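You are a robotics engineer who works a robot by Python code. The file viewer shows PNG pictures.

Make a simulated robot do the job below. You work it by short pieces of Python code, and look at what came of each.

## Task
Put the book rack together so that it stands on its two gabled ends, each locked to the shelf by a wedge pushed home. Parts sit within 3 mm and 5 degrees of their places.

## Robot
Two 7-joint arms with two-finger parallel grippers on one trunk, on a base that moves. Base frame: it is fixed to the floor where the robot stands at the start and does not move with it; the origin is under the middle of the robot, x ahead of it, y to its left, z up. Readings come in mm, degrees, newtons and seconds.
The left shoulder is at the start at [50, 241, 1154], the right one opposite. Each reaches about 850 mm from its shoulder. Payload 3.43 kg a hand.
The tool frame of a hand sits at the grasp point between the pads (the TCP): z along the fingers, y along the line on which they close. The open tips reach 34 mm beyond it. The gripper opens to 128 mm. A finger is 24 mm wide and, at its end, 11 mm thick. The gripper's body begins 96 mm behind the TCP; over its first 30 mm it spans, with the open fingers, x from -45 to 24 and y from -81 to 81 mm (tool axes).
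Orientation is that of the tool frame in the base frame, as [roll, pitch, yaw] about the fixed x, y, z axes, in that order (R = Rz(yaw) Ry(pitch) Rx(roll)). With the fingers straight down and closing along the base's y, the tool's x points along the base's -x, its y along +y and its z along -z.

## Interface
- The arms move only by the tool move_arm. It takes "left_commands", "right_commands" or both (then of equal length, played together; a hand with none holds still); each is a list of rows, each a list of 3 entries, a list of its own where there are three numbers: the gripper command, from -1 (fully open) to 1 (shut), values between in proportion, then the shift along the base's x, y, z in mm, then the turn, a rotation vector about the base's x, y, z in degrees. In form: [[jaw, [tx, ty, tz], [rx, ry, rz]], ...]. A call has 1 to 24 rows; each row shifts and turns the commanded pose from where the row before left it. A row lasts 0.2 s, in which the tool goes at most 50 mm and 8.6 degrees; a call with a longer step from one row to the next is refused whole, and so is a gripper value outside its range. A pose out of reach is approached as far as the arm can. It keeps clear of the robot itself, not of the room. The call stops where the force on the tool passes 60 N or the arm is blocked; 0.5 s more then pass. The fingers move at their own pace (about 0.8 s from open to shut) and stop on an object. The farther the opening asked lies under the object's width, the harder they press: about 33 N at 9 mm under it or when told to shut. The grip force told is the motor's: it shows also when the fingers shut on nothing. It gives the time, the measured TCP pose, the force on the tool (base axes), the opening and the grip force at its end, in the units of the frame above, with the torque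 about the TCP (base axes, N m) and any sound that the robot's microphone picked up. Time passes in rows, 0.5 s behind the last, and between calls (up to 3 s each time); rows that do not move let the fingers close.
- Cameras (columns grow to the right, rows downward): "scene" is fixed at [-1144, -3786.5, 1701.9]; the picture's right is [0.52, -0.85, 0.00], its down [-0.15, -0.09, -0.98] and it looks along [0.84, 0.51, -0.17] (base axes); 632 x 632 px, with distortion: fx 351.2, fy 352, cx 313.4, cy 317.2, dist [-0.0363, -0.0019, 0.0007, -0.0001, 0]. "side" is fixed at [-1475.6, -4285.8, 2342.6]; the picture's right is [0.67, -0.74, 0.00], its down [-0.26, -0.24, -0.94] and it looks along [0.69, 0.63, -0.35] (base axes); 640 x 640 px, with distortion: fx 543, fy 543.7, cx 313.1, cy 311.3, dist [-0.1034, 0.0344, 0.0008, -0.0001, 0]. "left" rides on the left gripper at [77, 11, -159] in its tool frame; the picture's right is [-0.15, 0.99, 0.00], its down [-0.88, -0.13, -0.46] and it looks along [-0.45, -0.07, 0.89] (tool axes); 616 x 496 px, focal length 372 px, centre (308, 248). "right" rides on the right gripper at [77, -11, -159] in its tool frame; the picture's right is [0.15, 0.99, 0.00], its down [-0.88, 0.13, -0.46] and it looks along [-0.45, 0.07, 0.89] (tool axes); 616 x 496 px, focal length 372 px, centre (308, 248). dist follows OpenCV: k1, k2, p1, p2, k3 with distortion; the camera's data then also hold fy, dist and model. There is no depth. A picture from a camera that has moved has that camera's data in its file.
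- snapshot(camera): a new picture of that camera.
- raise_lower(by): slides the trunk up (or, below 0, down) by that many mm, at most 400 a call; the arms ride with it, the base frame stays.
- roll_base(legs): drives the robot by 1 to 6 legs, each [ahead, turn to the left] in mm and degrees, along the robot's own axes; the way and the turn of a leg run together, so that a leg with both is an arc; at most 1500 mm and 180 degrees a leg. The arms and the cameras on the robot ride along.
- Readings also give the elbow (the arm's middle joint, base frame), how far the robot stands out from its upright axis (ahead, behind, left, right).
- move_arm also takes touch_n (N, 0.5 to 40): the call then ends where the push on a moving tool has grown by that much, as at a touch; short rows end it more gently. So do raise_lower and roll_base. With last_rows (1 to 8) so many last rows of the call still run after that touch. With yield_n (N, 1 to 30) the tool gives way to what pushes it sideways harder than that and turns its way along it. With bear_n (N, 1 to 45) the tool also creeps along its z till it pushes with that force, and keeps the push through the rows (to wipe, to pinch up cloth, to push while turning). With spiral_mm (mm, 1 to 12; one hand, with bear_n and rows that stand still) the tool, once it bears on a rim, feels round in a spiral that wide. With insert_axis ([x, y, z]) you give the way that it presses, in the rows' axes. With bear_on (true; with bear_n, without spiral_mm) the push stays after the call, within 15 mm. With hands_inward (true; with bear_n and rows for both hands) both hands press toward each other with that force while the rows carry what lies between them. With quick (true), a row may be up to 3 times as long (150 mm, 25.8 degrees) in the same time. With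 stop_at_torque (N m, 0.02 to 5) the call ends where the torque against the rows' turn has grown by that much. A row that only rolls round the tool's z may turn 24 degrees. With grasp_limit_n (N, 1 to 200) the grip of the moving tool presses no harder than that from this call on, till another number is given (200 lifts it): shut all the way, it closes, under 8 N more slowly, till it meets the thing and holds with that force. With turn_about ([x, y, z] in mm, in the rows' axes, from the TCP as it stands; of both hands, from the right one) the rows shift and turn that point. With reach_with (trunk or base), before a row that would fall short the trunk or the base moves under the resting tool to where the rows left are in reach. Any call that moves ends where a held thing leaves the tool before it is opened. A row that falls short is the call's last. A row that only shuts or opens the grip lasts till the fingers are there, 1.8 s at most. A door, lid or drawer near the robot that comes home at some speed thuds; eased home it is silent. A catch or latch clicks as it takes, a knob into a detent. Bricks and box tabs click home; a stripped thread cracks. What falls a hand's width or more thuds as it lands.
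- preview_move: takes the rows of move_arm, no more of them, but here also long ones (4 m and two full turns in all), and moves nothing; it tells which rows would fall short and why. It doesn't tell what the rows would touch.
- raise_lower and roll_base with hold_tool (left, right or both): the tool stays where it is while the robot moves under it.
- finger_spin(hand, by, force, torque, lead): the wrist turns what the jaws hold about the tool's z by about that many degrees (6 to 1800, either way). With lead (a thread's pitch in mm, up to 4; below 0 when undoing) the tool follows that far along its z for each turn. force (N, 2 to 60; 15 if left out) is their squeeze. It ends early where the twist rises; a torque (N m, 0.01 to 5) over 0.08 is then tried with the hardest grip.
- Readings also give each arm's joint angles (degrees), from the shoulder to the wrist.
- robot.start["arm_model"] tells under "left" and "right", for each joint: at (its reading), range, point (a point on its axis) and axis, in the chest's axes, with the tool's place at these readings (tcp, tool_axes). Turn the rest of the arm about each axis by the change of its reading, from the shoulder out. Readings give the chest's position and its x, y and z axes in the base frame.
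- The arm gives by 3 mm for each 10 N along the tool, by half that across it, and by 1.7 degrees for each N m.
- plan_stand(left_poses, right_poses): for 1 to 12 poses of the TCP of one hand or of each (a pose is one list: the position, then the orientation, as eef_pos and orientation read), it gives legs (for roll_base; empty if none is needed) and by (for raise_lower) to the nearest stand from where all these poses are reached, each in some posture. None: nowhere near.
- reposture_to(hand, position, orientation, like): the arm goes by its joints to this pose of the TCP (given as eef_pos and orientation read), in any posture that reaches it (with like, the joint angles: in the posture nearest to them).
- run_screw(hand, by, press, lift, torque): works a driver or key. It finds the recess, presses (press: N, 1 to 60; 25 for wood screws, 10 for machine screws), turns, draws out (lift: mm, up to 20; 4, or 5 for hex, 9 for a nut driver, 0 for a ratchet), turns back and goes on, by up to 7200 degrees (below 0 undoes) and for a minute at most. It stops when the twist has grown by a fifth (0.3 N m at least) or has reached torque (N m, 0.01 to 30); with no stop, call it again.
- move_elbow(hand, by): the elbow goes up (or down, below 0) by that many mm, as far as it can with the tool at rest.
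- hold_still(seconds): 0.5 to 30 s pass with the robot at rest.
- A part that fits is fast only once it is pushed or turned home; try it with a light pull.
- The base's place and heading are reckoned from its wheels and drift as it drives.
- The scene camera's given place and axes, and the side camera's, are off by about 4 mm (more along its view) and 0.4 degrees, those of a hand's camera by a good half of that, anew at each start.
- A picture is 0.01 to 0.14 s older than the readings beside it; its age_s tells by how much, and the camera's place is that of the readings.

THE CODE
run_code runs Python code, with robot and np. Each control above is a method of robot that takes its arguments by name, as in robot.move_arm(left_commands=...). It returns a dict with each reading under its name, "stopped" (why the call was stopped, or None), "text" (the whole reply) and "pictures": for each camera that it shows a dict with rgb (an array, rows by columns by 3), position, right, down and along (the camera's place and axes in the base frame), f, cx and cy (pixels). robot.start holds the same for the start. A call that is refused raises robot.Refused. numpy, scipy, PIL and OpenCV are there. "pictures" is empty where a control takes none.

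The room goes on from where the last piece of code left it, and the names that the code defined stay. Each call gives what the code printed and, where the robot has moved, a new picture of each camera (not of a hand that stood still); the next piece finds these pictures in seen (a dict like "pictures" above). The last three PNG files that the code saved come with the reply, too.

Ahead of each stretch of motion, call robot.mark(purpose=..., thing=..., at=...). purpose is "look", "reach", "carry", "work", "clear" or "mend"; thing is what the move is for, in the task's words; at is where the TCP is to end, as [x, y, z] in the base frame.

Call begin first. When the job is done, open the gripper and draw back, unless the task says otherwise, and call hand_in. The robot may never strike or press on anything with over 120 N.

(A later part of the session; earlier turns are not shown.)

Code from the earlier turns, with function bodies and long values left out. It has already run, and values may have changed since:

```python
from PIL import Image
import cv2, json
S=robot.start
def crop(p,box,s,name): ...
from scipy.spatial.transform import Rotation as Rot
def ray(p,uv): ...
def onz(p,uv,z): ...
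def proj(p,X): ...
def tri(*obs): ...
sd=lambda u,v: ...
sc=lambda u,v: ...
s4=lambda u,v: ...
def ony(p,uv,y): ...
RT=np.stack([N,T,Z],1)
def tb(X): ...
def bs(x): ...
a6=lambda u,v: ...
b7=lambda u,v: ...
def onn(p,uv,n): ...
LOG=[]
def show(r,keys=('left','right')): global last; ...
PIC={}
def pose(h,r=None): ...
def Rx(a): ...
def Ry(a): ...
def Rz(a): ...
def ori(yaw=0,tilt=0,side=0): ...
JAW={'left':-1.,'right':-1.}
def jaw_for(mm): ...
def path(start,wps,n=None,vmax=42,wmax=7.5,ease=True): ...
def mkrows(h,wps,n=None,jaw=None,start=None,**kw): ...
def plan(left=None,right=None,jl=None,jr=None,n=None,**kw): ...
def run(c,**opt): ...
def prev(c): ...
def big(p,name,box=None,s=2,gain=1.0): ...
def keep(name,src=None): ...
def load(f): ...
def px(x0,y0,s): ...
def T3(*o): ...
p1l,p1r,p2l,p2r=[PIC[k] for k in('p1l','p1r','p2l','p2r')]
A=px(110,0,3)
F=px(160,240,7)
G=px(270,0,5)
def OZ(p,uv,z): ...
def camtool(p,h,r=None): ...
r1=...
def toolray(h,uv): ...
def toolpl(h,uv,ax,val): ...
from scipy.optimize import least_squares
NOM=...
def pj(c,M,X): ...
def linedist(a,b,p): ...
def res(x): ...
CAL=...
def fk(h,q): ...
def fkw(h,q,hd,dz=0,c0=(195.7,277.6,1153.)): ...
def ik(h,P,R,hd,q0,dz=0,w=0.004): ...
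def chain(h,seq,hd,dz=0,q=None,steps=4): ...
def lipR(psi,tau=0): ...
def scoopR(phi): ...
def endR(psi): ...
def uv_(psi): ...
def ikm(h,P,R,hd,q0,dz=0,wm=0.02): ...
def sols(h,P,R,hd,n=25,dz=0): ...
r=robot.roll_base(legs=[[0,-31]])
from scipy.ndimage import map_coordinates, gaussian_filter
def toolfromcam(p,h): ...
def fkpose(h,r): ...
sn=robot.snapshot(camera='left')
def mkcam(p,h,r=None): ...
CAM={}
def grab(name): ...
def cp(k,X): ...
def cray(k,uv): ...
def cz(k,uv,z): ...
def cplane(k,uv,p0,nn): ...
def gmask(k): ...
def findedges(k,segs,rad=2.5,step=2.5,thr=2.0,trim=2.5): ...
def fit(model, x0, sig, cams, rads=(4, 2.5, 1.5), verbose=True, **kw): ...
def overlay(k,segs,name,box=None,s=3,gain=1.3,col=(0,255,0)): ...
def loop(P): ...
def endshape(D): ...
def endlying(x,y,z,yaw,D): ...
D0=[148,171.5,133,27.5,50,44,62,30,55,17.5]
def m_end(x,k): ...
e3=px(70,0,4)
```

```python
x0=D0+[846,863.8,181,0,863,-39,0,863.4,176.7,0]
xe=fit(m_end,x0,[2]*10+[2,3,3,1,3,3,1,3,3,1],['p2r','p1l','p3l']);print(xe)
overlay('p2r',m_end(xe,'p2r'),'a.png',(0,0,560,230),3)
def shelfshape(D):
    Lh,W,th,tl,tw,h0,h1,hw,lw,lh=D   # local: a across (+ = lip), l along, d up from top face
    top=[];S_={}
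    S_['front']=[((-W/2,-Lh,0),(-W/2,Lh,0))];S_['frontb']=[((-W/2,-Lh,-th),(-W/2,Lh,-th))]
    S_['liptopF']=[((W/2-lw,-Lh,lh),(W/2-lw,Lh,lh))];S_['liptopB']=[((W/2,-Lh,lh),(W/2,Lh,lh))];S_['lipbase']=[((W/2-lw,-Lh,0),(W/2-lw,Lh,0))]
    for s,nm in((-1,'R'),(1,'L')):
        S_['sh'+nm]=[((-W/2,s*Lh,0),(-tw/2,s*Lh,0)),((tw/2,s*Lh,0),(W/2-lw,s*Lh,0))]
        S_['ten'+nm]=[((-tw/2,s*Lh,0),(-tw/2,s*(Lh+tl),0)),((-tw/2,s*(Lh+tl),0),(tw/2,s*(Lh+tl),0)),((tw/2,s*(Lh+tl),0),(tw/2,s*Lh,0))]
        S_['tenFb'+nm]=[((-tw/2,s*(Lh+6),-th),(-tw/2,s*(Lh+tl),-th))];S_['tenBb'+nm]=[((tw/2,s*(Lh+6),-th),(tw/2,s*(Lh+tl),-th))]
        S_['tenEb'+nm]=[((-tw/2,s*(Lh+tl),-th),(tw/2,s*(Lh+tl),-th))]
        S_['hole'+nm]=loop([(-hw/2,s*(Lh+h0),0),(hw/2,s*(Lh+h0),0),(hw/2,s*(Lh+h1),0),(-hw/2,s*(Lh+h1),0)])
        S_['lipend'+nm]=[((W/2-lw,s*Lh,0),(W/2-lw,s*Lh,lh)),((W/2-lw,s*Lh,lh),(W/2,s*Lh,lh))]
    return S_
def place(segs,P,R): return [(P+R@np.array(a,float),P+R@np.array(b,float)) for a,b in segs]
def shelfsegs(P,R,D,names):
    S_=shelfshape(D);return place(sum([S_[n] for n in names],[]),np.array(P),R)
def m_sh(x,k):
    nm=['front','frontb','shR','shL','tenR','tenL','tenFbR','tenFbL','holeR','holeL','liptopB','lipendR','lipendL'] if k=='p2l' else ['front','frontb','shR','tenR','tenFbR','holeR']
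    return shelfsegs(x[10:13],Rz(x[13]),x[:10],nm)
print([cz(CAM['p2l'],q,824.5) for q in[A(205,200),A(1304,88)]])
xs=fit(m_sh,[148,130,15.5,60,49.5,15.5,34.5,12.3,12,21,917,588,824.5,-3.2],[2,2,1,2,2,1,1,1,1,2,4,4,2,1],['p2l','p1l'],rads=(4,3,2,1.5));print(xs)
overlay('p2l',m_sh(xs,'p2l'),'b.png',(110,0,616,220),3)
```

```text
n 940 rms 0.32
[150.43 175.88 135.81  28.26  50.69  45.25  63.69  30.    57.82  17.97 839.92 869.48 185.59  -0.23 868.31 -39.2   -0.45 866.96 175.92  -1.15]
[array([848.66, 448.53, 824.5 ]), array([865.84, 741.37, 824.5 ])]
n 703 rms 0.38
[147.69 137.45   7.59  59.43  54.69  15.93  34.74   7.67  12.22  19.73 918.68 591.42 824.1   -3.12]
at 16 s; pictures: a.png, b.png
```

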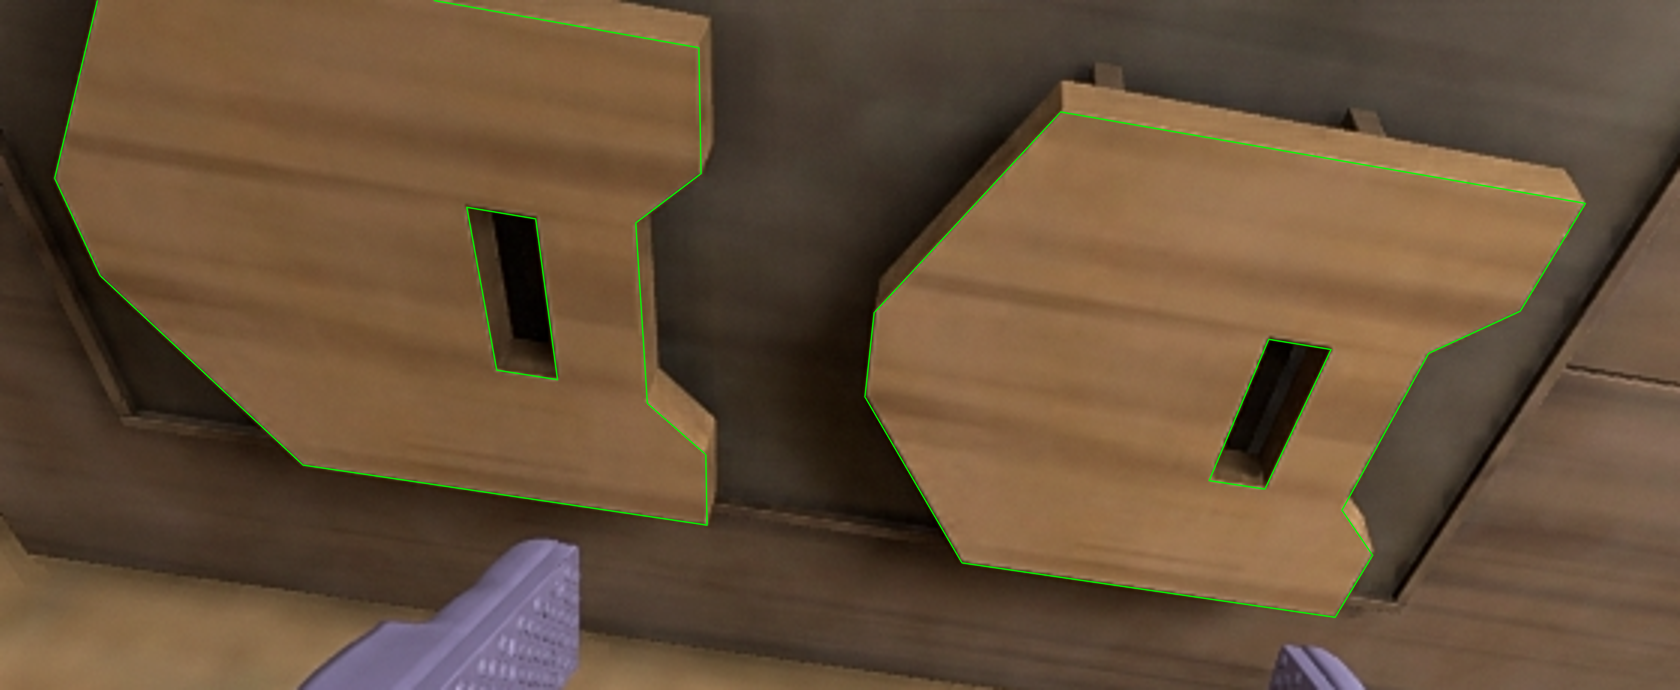

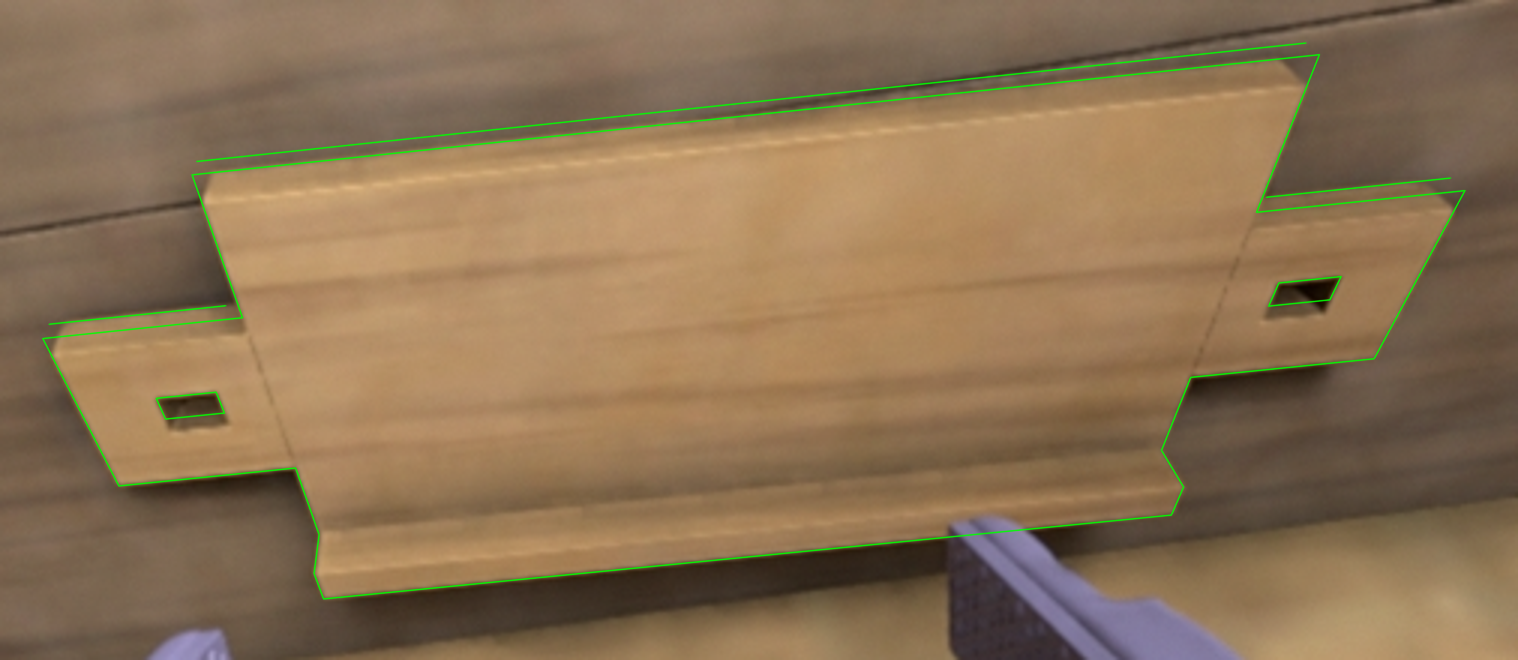

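```python
def m_sh(x,k):
    nm=['shR','shL','tenR','tenL','tenFbR','tenFbL','holeR','holeL','liptopB','lipendR','lipendL','front'] if k=='p2l' else ['front','frontb','shR','tenR','tenFbR','holeR']
    return shelfsegs(x[10:13],Rz(x[13]),x[:10],nm)
xs=fit(m_sh,[147.5,129,15.5,60,49.5,15.8,34.7,12.3,12,20,921.7,591.4,824.3,-3.15],[2,2,1,2,2,1,1,1,1,2,4,4,2,1],['p2l','p1l'],rads=(2,1.5,1.5));print(xs)
overlay('p2l',m_sh(xs,'p2l'),'b.png',(110,0,616,220),3)
def ctri(*obs):
    A_=np.zeros((3,3));b=np.zeros(3);rs=[]
    for k,uv in obs:
        o,d=cray(CAM[k],uv);d=d/np.linalg.norm(d);M=np.eye(3)-np.outer(d,d);A_+=M;b+=M@o;rs.append((o,M))
    X=np.linalg.solve(A_,b);return X.round(1),[round(float(np.linalg.norm(M@(X-o))),1) for o,M in rs]
print('gable top',ctri(('p2r',G(422,182)),('p1r',F(205,555))),'bot',ctri(('p2r',G(421,134)),('p1r',F(226,500))),'foot bot',ctri(('p2r',G(1256,281)),('p1r',F(911,676))))
print('batten',ctri(('p2r',G(476,104)),('p1r',F(298,463))),ctri(('p2r',G(942,187)),('p1r',F(679,562))))
HD=-22.0
Rg=lipR(-3.2,16);tipg=np.array([979,576,829.]);Pg=tipg-33*Rg[:,2]
c=plan(left=[(Pg-70*Rg[:,2],Rg)],jl=jaw_for(40));print(len(c['left_commands']),Pg)
c2=plan(left=[(Pg-70*Rg[:,2],Rg),(Pg,Rg),([890,575,858],lipR(-3.2))],jl=jaw_for(40),n=22);prev(c2)
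```

```text
n 720 rms 0.23
[148.34 129.59  16.1   59.81  50.41  15.99  34.98  12.05  10.9   21.75 922.12 591.5  822.57  -3.16]
gable top (array([793. ,  50.4, 839.8]), [0.2, 0.2]) bot (array([792.1,  50. , 824.4]), [0.5, 0.5]) foot bot (array([793.8, 185.3, 822.4]), [0.2, 0.2])
batten (array([792.9,  59.5, 807.3]), [0.3, 0.3]) (array([793.3, 136.3, 807.1]), [0.2, 0.2])
18 [969.92 576.51 860.72]
every row is in reach
at 16 s; pictures: scene, side, b.png
```

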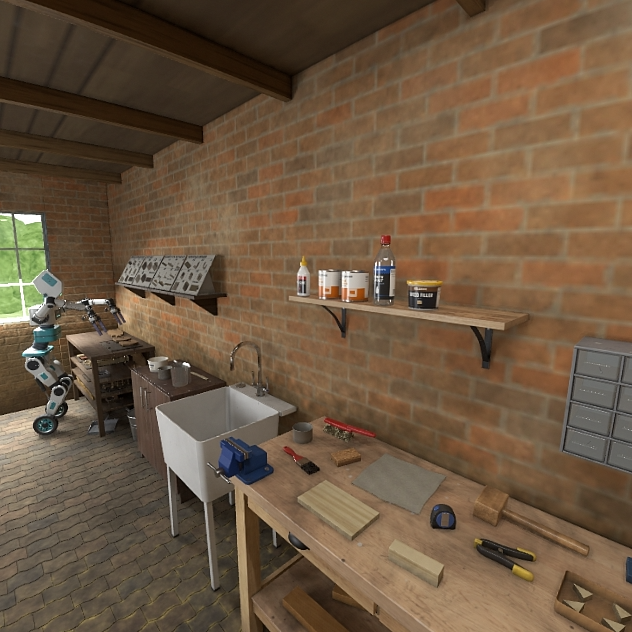

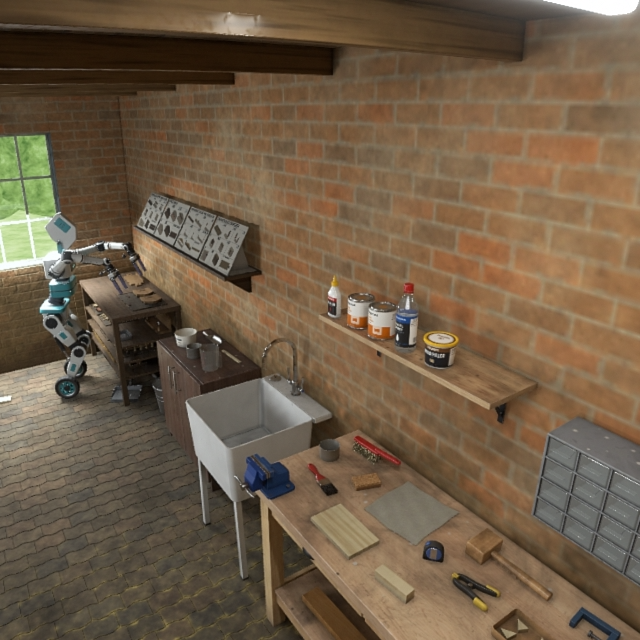

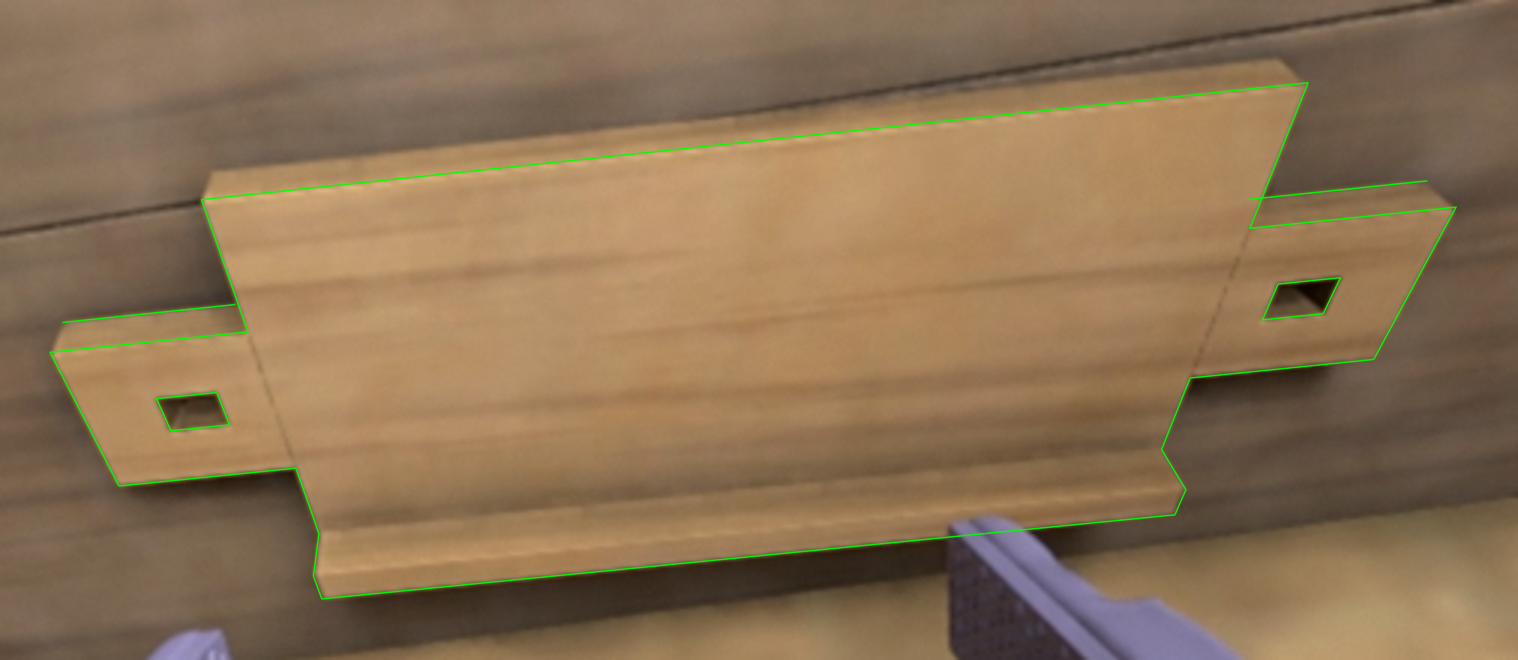

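```python
def est(h,r=None):
    r=r or last
    P1,R1=pose(h,r);P2,R2=fkpose(h,r)
    if np.linalg.norm(P1-P2)>3.5: return P1,R1
    return (P1+P2)/2,Rot.from_matrix(np.array([R1,R2])).mean().as_matrix()
CMD={h:est(h) for h in('left','right')}
def mkrows(h,wps,n=None,jaw=None,start=None,**kw):
    P,R,u,s=path(start or CMD[h],wps,n,**kw)
    j=JAW[h] if jaw is None else jaw
    rows=[]
    for i in range(len(P)-1):
        jj=j(u[i+1]/s[-1]) if callable(j) else j
        rows.append([float(jj),bs(P[i+1]-P[i]).round(3).tolist(),bs(Rot.from_matrix(R[i+1]@R[i].T).as_rotvec(degrees=True)).round(4).tolist()])
    return rows
def run(c,keys=None,**opt):
    n=len(next(iter(c.values())))
    k_=int(np.ceil(n/24));m=int(np.ceil(n/k_))
    for i in range(0,n,m):
        r=robot.move_arm(**{k:v[i:i+m] for k,v in c.items()},**opt)
        if r['stopped']: break
    hs=[k.split('_')[0] for k in c]
    show(r,keys or hs); LOG.append(r['text'])
    for h in hs:
        v=c[h+'_commands'];JAW[h]=v[-1][0]
        if r['stopped'] or any(o in opt for o in('bear_n','yield_n')): CMD[h]=est(h,r)
        else:
            P,R=CMD[h]
            for _,d,w in v: P=P+tb(d);R=Rot.from_rotvec(tb(w),degrees=True).as_matrix()@R
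            CMD[h]=(P,R)
        P,R=est(h,r);print('  est',P,'cmd-est',CMD[h][0]-P,Rot.from_matrix(CMD[h][1]@R.T).as_rotvec(degrees=True))
    ex=[l for l in r['text'].split('\n') if not l.startswith(('t:','left','right','trunk','robot x','stands','chest','stops so'))]
    if ex: print(ex)
    return r
tipg=np.array([980,573,828.]);Pg=tipg-33*Rg[:,2]
robot.mark(purpose='reach',thing='shelf',at=bs(Pg).round().tolist())
r=run(plan(left=[(Pg-70*Rg[:,2],Rg)],jl=jaw_for(34)))
```

```text
stopped: None t 20.5
left tb [952.1 576.1 926. ] x [-0.05 -1.    0.  ] y [-0.96  0.05 -0.27] z [ 0.27 -0.02 -0.96] F [-0.1 -0.2  0.3] Tq [-0.01  0.03 -0.03] open 34.1 ff 0.0 J [94.8, 58.6, -98.5, 53.5, -89.1, 72.5, -75.4]
  est [952.14 575.99 926.23] cmd-est [-0.49 -1.4   0.77] [ 0.2  -0.17 -0.17]
at 20 s; pictures: scene, left, side
```

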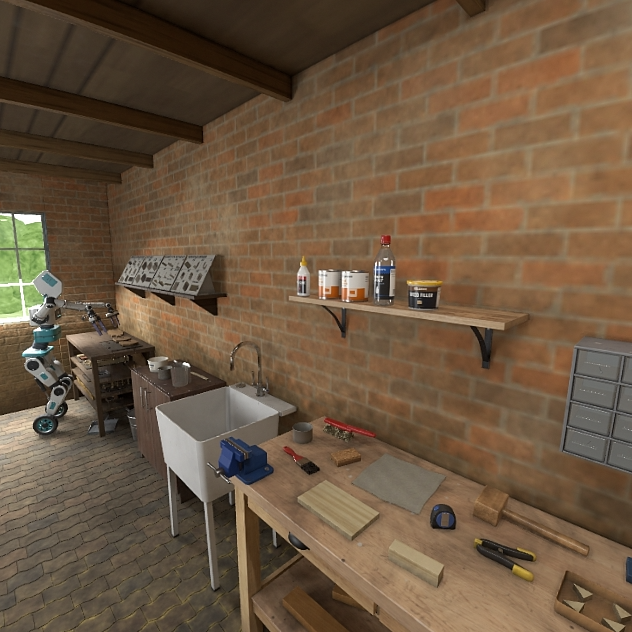

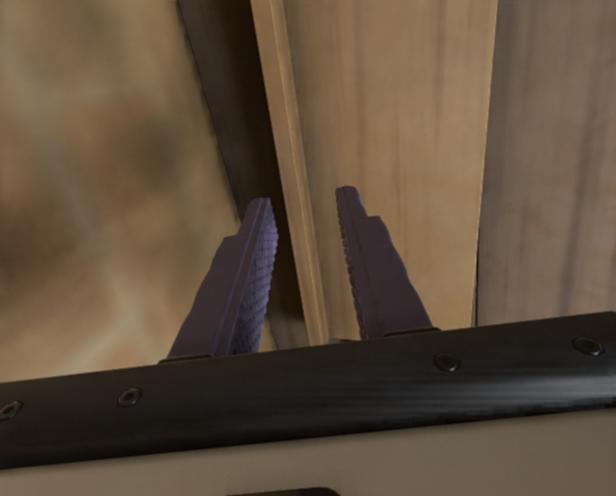

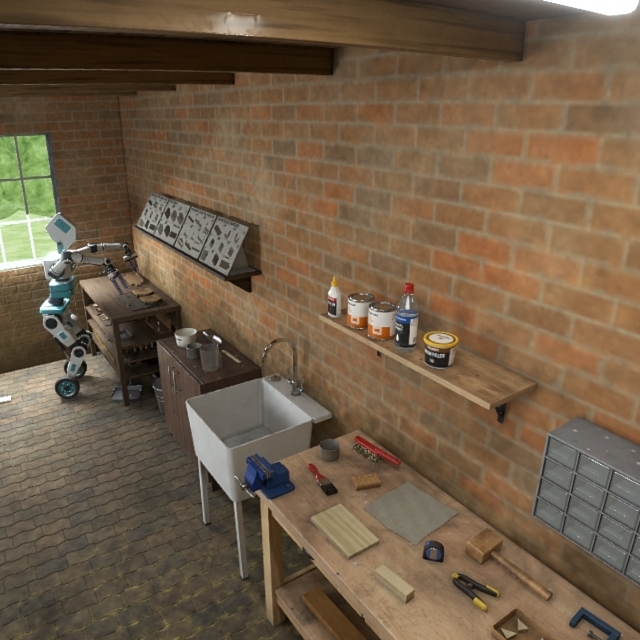

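```python
grab('p4')
DS=[148.3,130,16,60,50,16,35,12.3,12,21]
k=CAM['p4l']
print('lip back top',cz(k,(250,2),843.5),cz(k,(309,340),843.5),'lip front top',cz(k,(269,2),843.5),cz(k,(320,340),843.5),'lip base',cz(k,(283,2),822.5),cz(k,(330,340),822.5),'front',cz(k,(498,2),822.5),cz(k,(474,320),822.5),'wall',cz(k,(178,2),806.5),cz(k,(240,215),806.5))
overlay('p4l',shelfsegs([923.5,585.5,822.5],Rz(-3.6),DS,['front','liptopB','liptopF','lipbase','shL']),'a.png',(150,0,550,360),3)
big(k,'b.png',(200,170,420,370),6,1.6)
```

```text
lip back top [985.62 467.67 843.5 ] [1001.08  711.19  843.5 ] lip front top [974.67 470.16 843.5 ] [991.18 710.78 843.5 ] lip base [973.4  468.95 822.5 ] [990.42 729.21 822.5 ] front [857.86 495.24 822.5 ] [869.94 704.2  822.5 ] wall [1051.47  450.05  806.5 ] [1052.75  606.84  806.5 ]
at 20 s; pictures: a.png, b.png
```

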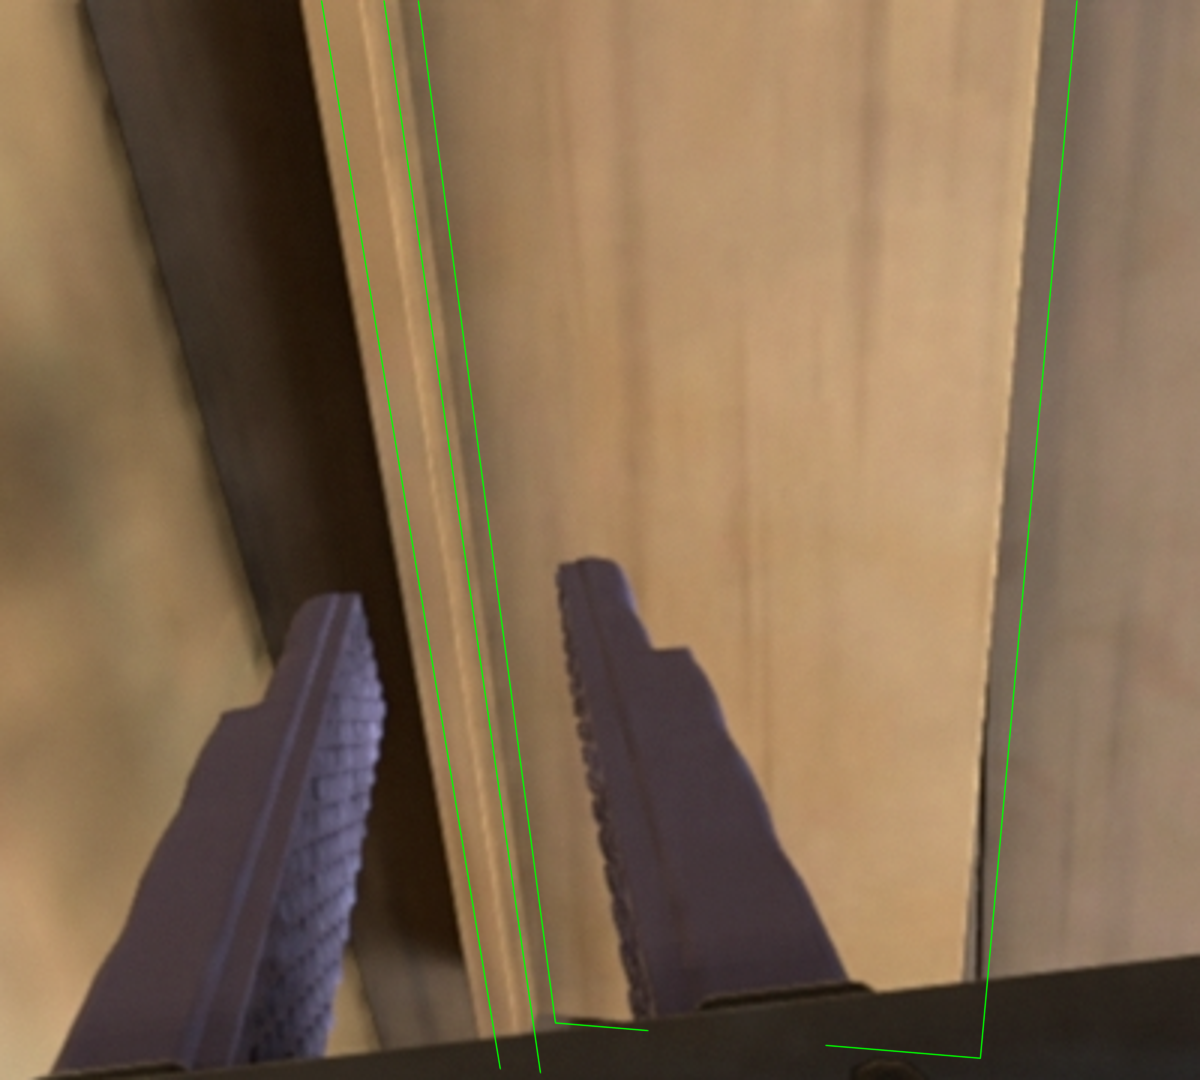

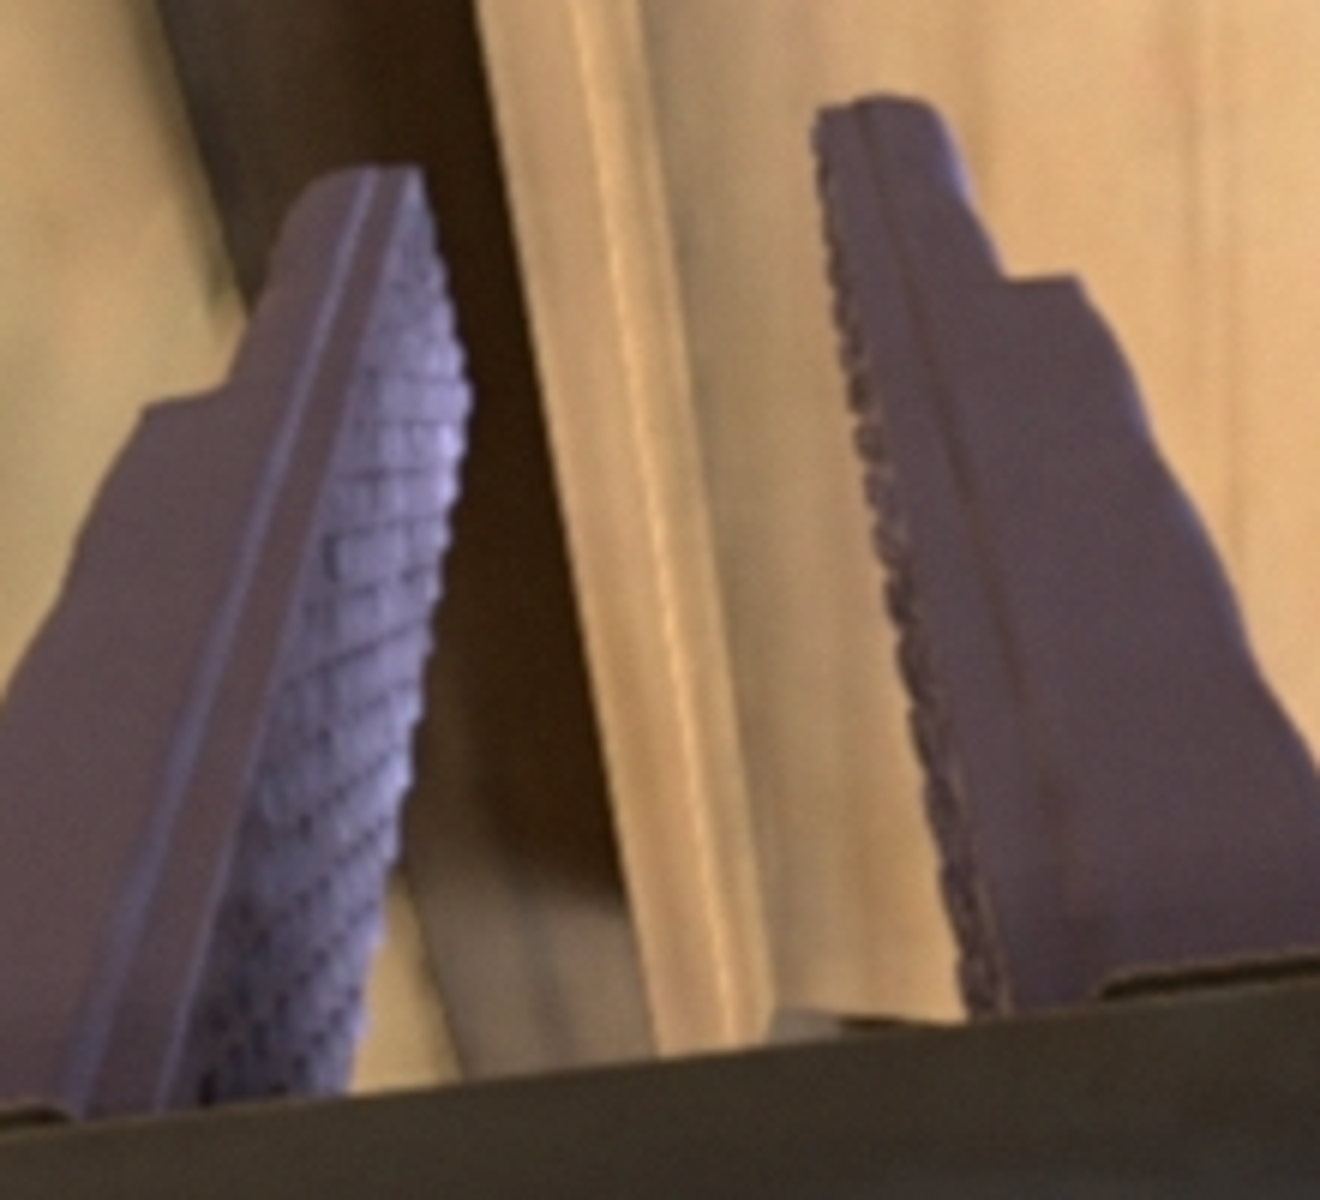

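```python
def tipw(tip,R): return (np.array(tip,float)-34*R[:,2],R)
CMD['left']=(CMD['left'][0]+[0.3,0.9,-0.5],CMD['left'][1])
Rg=lipR(-3.6,16)
w1_=tipw([988,568,832.5],Rg); w2_=tipw([945,570.7,830],lipR(-3.6,8)); w3_=tipw([900,573.5,827.5],lipR(-3.6,0))
ca=plan(left=[w1_],jl=lambda s:jaw_for(34-7*s),vmax=25)
cb={'left_commands':mkrows('left',[w2_,w3_],8,lambda s:jaw_for(max(17,27-14*s)),start=w1_)}
robot.mark(purpose='reach',thing='shelf',at=bs(w3_[0]).round().tolist())
r=run({'left_commands':ca['left_commands']+cb['left_commands']})
```

```text
stopped: None t 23.6
left tb [898.3 574.3 859.9] x [-0.06 -1.    0.  ] y [-1.    0.06 -0.  ] z [ 0. -0. -1.] F [ 3.5 -0.5 -0.3] Tq [-0.02 -0.05 -0.04] open 18.7 ff 1.3 J [87.6, 54.7, -99.8, 47.4, -82.9, 80.2, -78.9]
  est [898.65 574.36 860.1 ] cmd-est [ 1.35 -0.86  1.4 ] [ 0.18  0.18 -0.11]
at 24 s; pictures: scene, left, side
```

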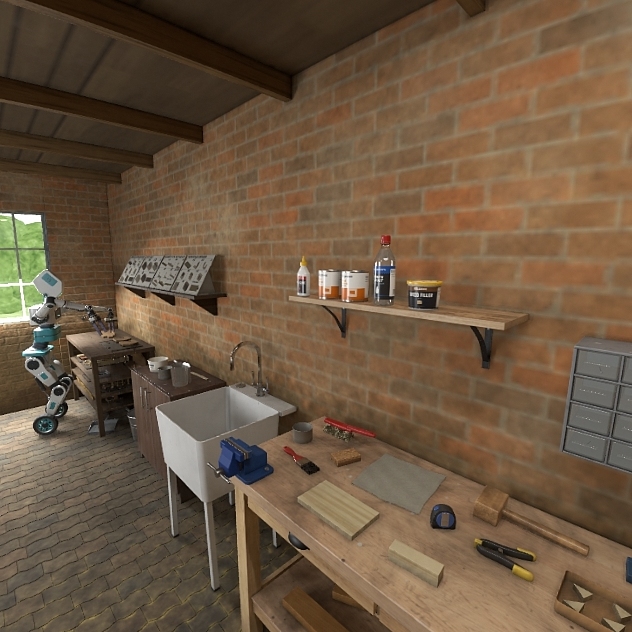

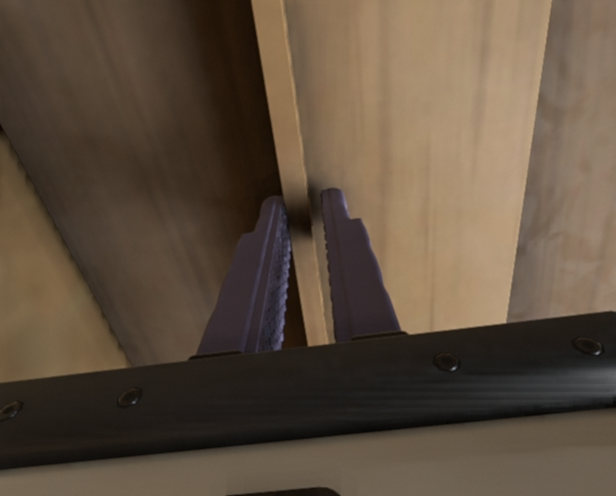

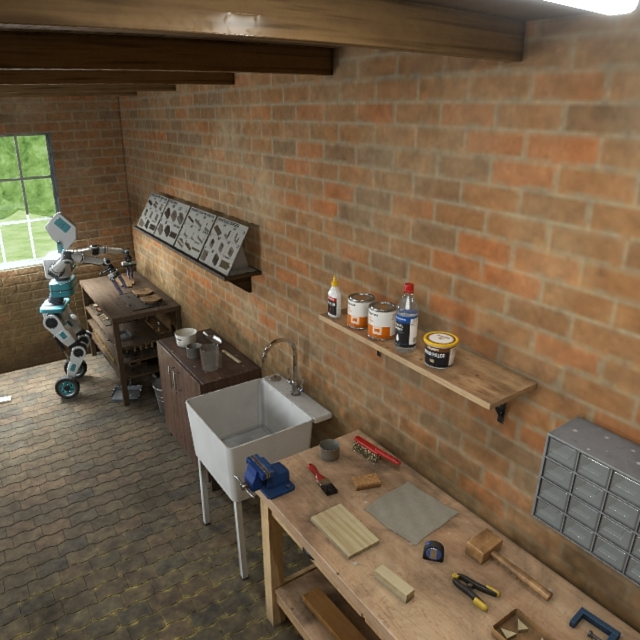

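```python
grab('p5');k=CAM['p5l']
print('lip back top',cz(k,(251,2),843.5),cz(k,(277,170),843.5),'lip front top',cz(k,(283,2),843.5),cz(k,(304,170),843.5),'front',cz(k,(551,2),822.5),cz(k,(510,315),822.5))
def m_(x,kk): return shelfsegs(x[:3],Rz(x[3]),DS,['front','liptopB'])
f_=cz(k,(510,315),822.5)
x=fit(m_,[844,589.5,822.5,-3.6],[5,0.1,3,2],['p5l'],rads=(6,3,1.5));print(x)
overlay('p5l',m_(x,0)+shelfsegs(x[:3],Rz(x[3]),DS,['liptopF','lipbase']),'a.png',(150,0,600,360),3)
```

```text
lip back top [899.73 477.55 843.5 ] [905.95 544.2  843.5 ] lip front top [887.51 480.12 843.5 ] [893.49 546.82 843.5 ] front [773.35 501.71 822.5 ] [784.84 672.47 822.5 ]
n 240 rms 0.12
[843.76 589.5  819.83  -4.61]
at 24 s; pictures: a.png
```

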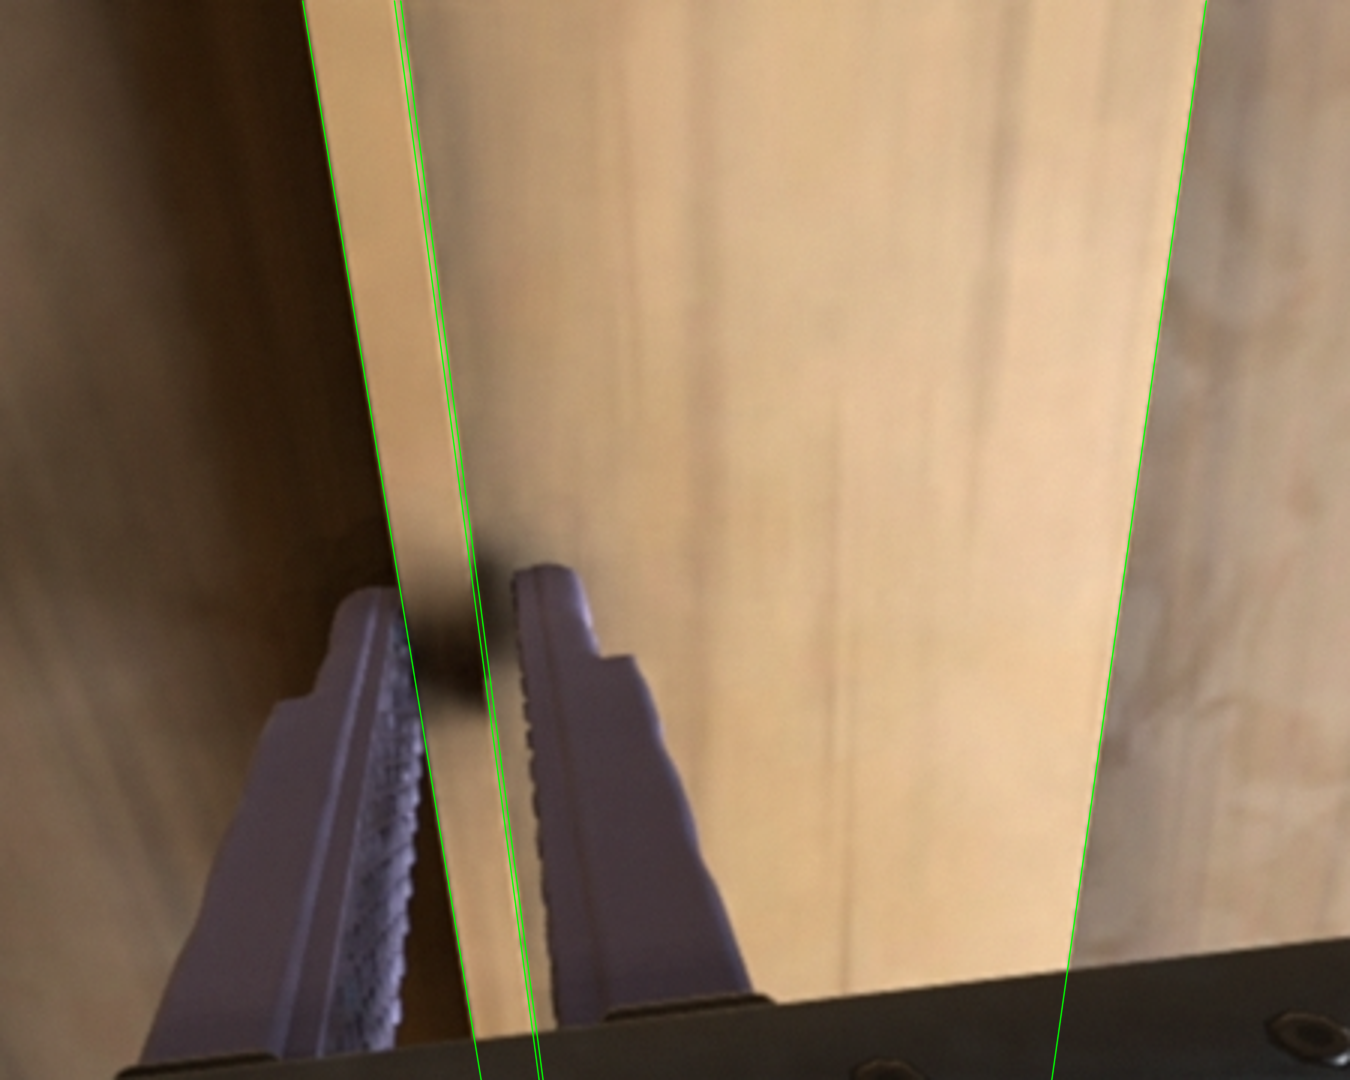

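```python
def rowsT(lst,j): return [[float(j if len(e)<3 or e[2] is None else e[2]),bs(e[0]).round(3).tolist(),bs(e[1]).round(3).tolist()] for e in [(x,[0,0,0]) if np.isscalar(x[0]) else x for x in lst]]
rows=rowsT([([2.5,-0.2,-1.5],[0,0,-0.6])]+[[0,0,-1.2]]*9,jaw_for(17))
r=run({'left_commands':rows},touch_n=3)
```

```text
stopped: stopped in row 10 (left hand): the force on the tool changed by as much as was asked; the commanded pose now lies on the row's line, as far along as the tool got t 26.2
left tb [902.7 571.8 853.1] x [-0.07 -1.    0.  ] y [-1.    0.07 -0.  ] z [-0. -0. -1.] F [0.3 0.2 0.9] Tq [0.03 0.05 0.  ] open 17.1 ff 0.3 J [86.4, 53.0, -99.6, 44.8, -82.5, 79.7, -80.3]
  est [902.45 571.59 852.71] cmd-est [0. 0. 0.] [0. 0. 0.]
["stopped in row 10 (left hand): the force on the tool changed by as much as was asked; the commanded pose now lies on the row's line, as far along as the tool got"]
at 26 s; pictures: scene, left, side
```

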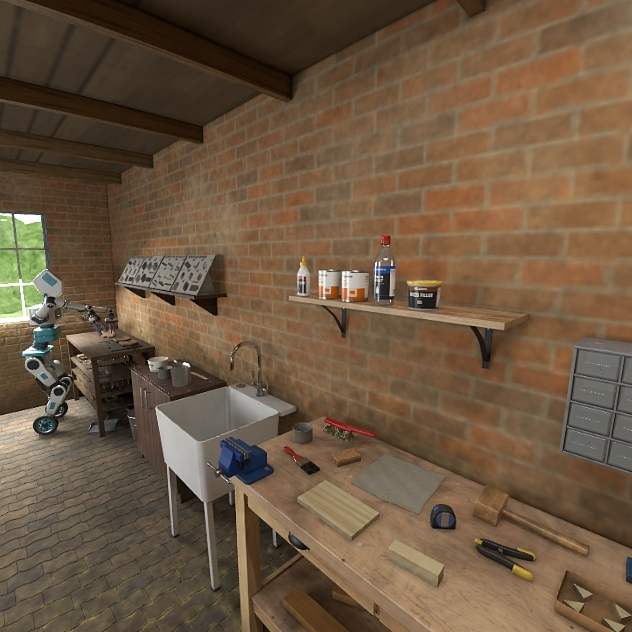

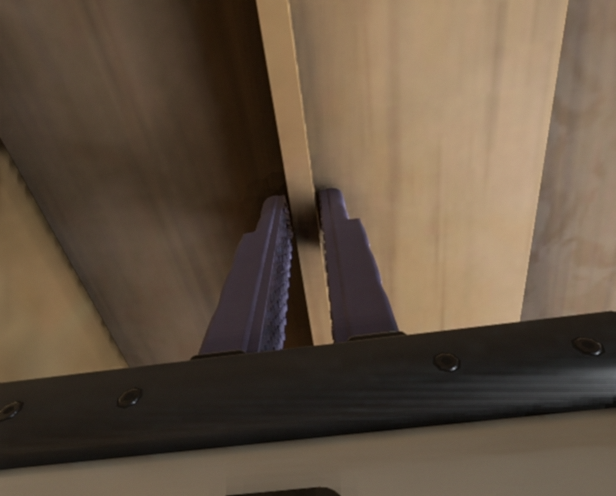

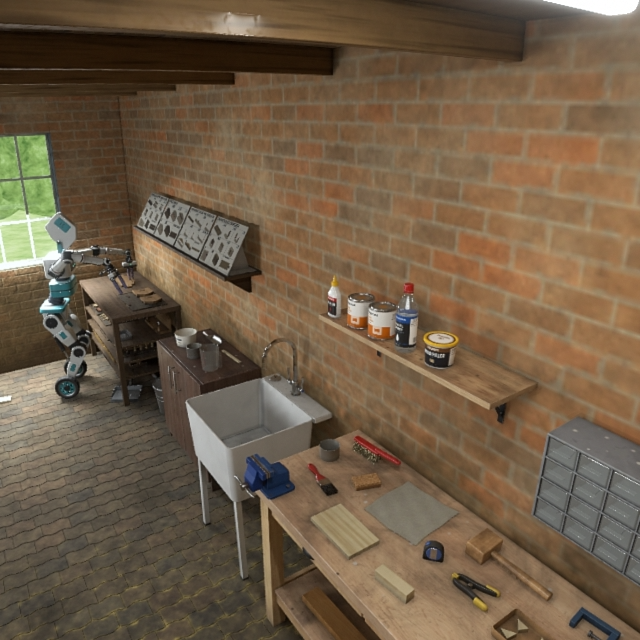

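```python
grab('p6')
r=run({'left_commands':rowsT([[-0.5,0,0.3],[0,0,0],[0,0,0],[0,0,0]],1)})
def snap(name,h):
    p=robot.snapshot(camera=h)['pictures'][h];PIC[name+h[0]]=p;CAM[name+h[0]]=mkcam(p,h,last);return CAM[name+h[0]]
snap('p7','left');P7=est('left')
Cc=np.array([690,465,0.]);PSI1=32
u,v=uv_(PSI1)
robot.mark(purpose='carry',thing='shelf',at=bs(Cc+59*v-14*u+[0,0,901]).round().tolist())
P,R=CMD['left']
r=run(plan(left=[(P+[-8,0,30],R)],jl=1,n=4))
```

```text
stopped: None t 27.6
left tb [902.4 571.7 853.2] x [-0.07 -1.    0.  ] y [-1.    0.07  0.  ] z [-0. -0. -1.] F [-1.5  0.3  1.4] Tq [-0.03  0.01 -0.24] open 11.8 ff 32.7 J [86.4, 53.1, -99.6, 44.9, -82.5, 79.7, -80.8]
  est [902.09 571.74 852.81] cmd-est [-0.14 -0.15  0.19] [ 0.  -0.   0.4]
stopped: None t 29.3
left tb [892.2 571.  881. ] x [-0.07 -1.    0.  ] y [-1.    0.07 -0.  ] z [ 0. -0. -1.] F [-0.3  0.3 -6. ] Tq [-0.08 -0.32 -0.02] open 11.8 ff 32.6 J [90.3, 56.4, -99.4, 51.3, -84.1, 82.9, -77.0]
  est [892.99 570.88 881.51] cmd-est [0.96 0.71 1.5 ] [-0.11  0.14 -0.08]
at 29 s; pictures: scene, left, side
```

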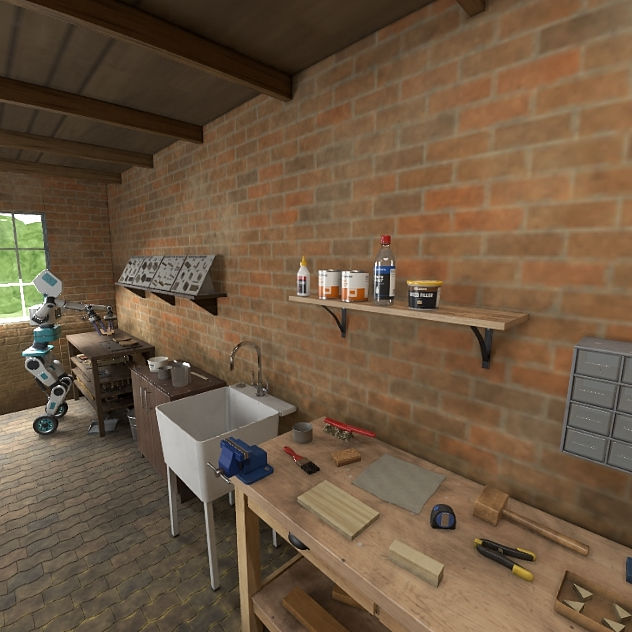

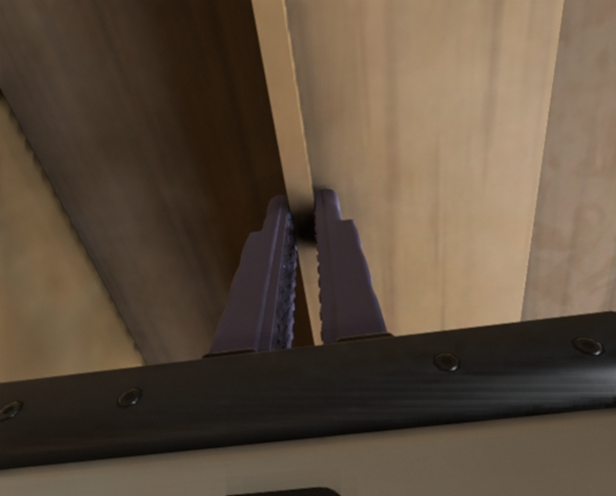

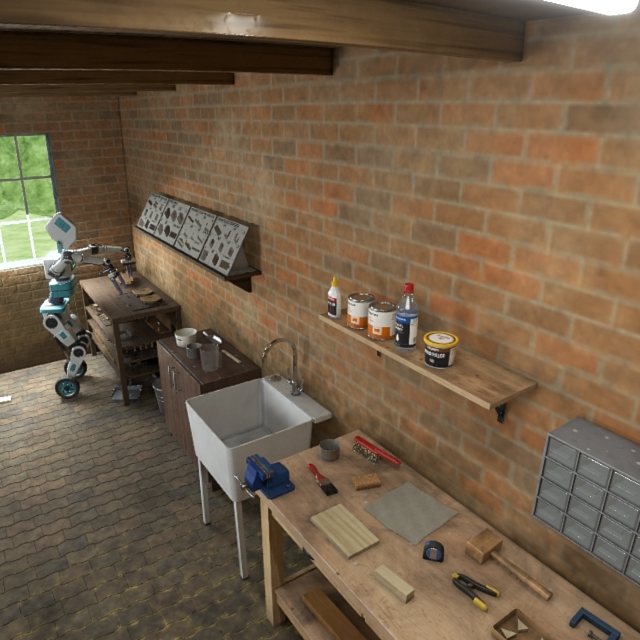

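```python
grab('p8')
def inhand(k,x0,names=('front','liptopB','liptopF'),sig=(1,0.01,0.5,2,2,2),D=None):
    # shelf pose in tool frame: x = grip point offset (a,l,d) + rotvec about shelf axes
    kk=CAM[k];R0=lipR(0).T
    def sp(x):
        Rr=R0@Rot.from_rotvec(x[3:6],degrees=True).as_matrix()
        return kk['P']+kk['R']@(np.array([0,0,31.5])+R0@x[:3]-Rr@np.array([59,-11,0])),kk['R']@Rr
    def m(x,_): return shelfsegs(*sp(x),D or DS,names)
    x=fit(m,x0,sig,[k],rads=(4,2,1.5));return x,sp(x),m(x,0)
for k in('p6l','p7l','p8l'):
    x,sp_,sg=inhand(k,[0,0,0,0,0,0],names=('front','liptopB'),sig=(1,0.01,0.3,2,2,2));print(k,x,sp_[0],Rot.from_matrix(sp_[1]).as_euler('xyz',degrees=True))
overlay('p8l',sg,'a.png',(150,0,600,360),3)
d=np.abs(CAM['p7l']['rgb'].astype(int)-CAM['p8l']['rgb']).sum(2);Image.fromarray(np.clip(d*2,0,255).astype('uint8')).save('b.png')
```

```text
n 253 rms 0.07
p6l [-0.11  0.   -0.    0.27 -0.44 -0.63] [843.94 586.78 820.67] [ 0.11 -0.42 -4.64]
n 241 rms 0.11
p7l [ 0.37 -0.   -0.01  0.3  -0.48 -0.13] [843.22 586.87 821.15] [ 0.14 -0.45 -4.54]
n 240 rms 0.08
p8l [ 0.39  0.   -0.01  0.21 -0.75  0.11] [835.29 585.2  849.56] [ 0.18 -0.87 -3.8 ]
at 29 s; pictures: a.png, b.png
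```

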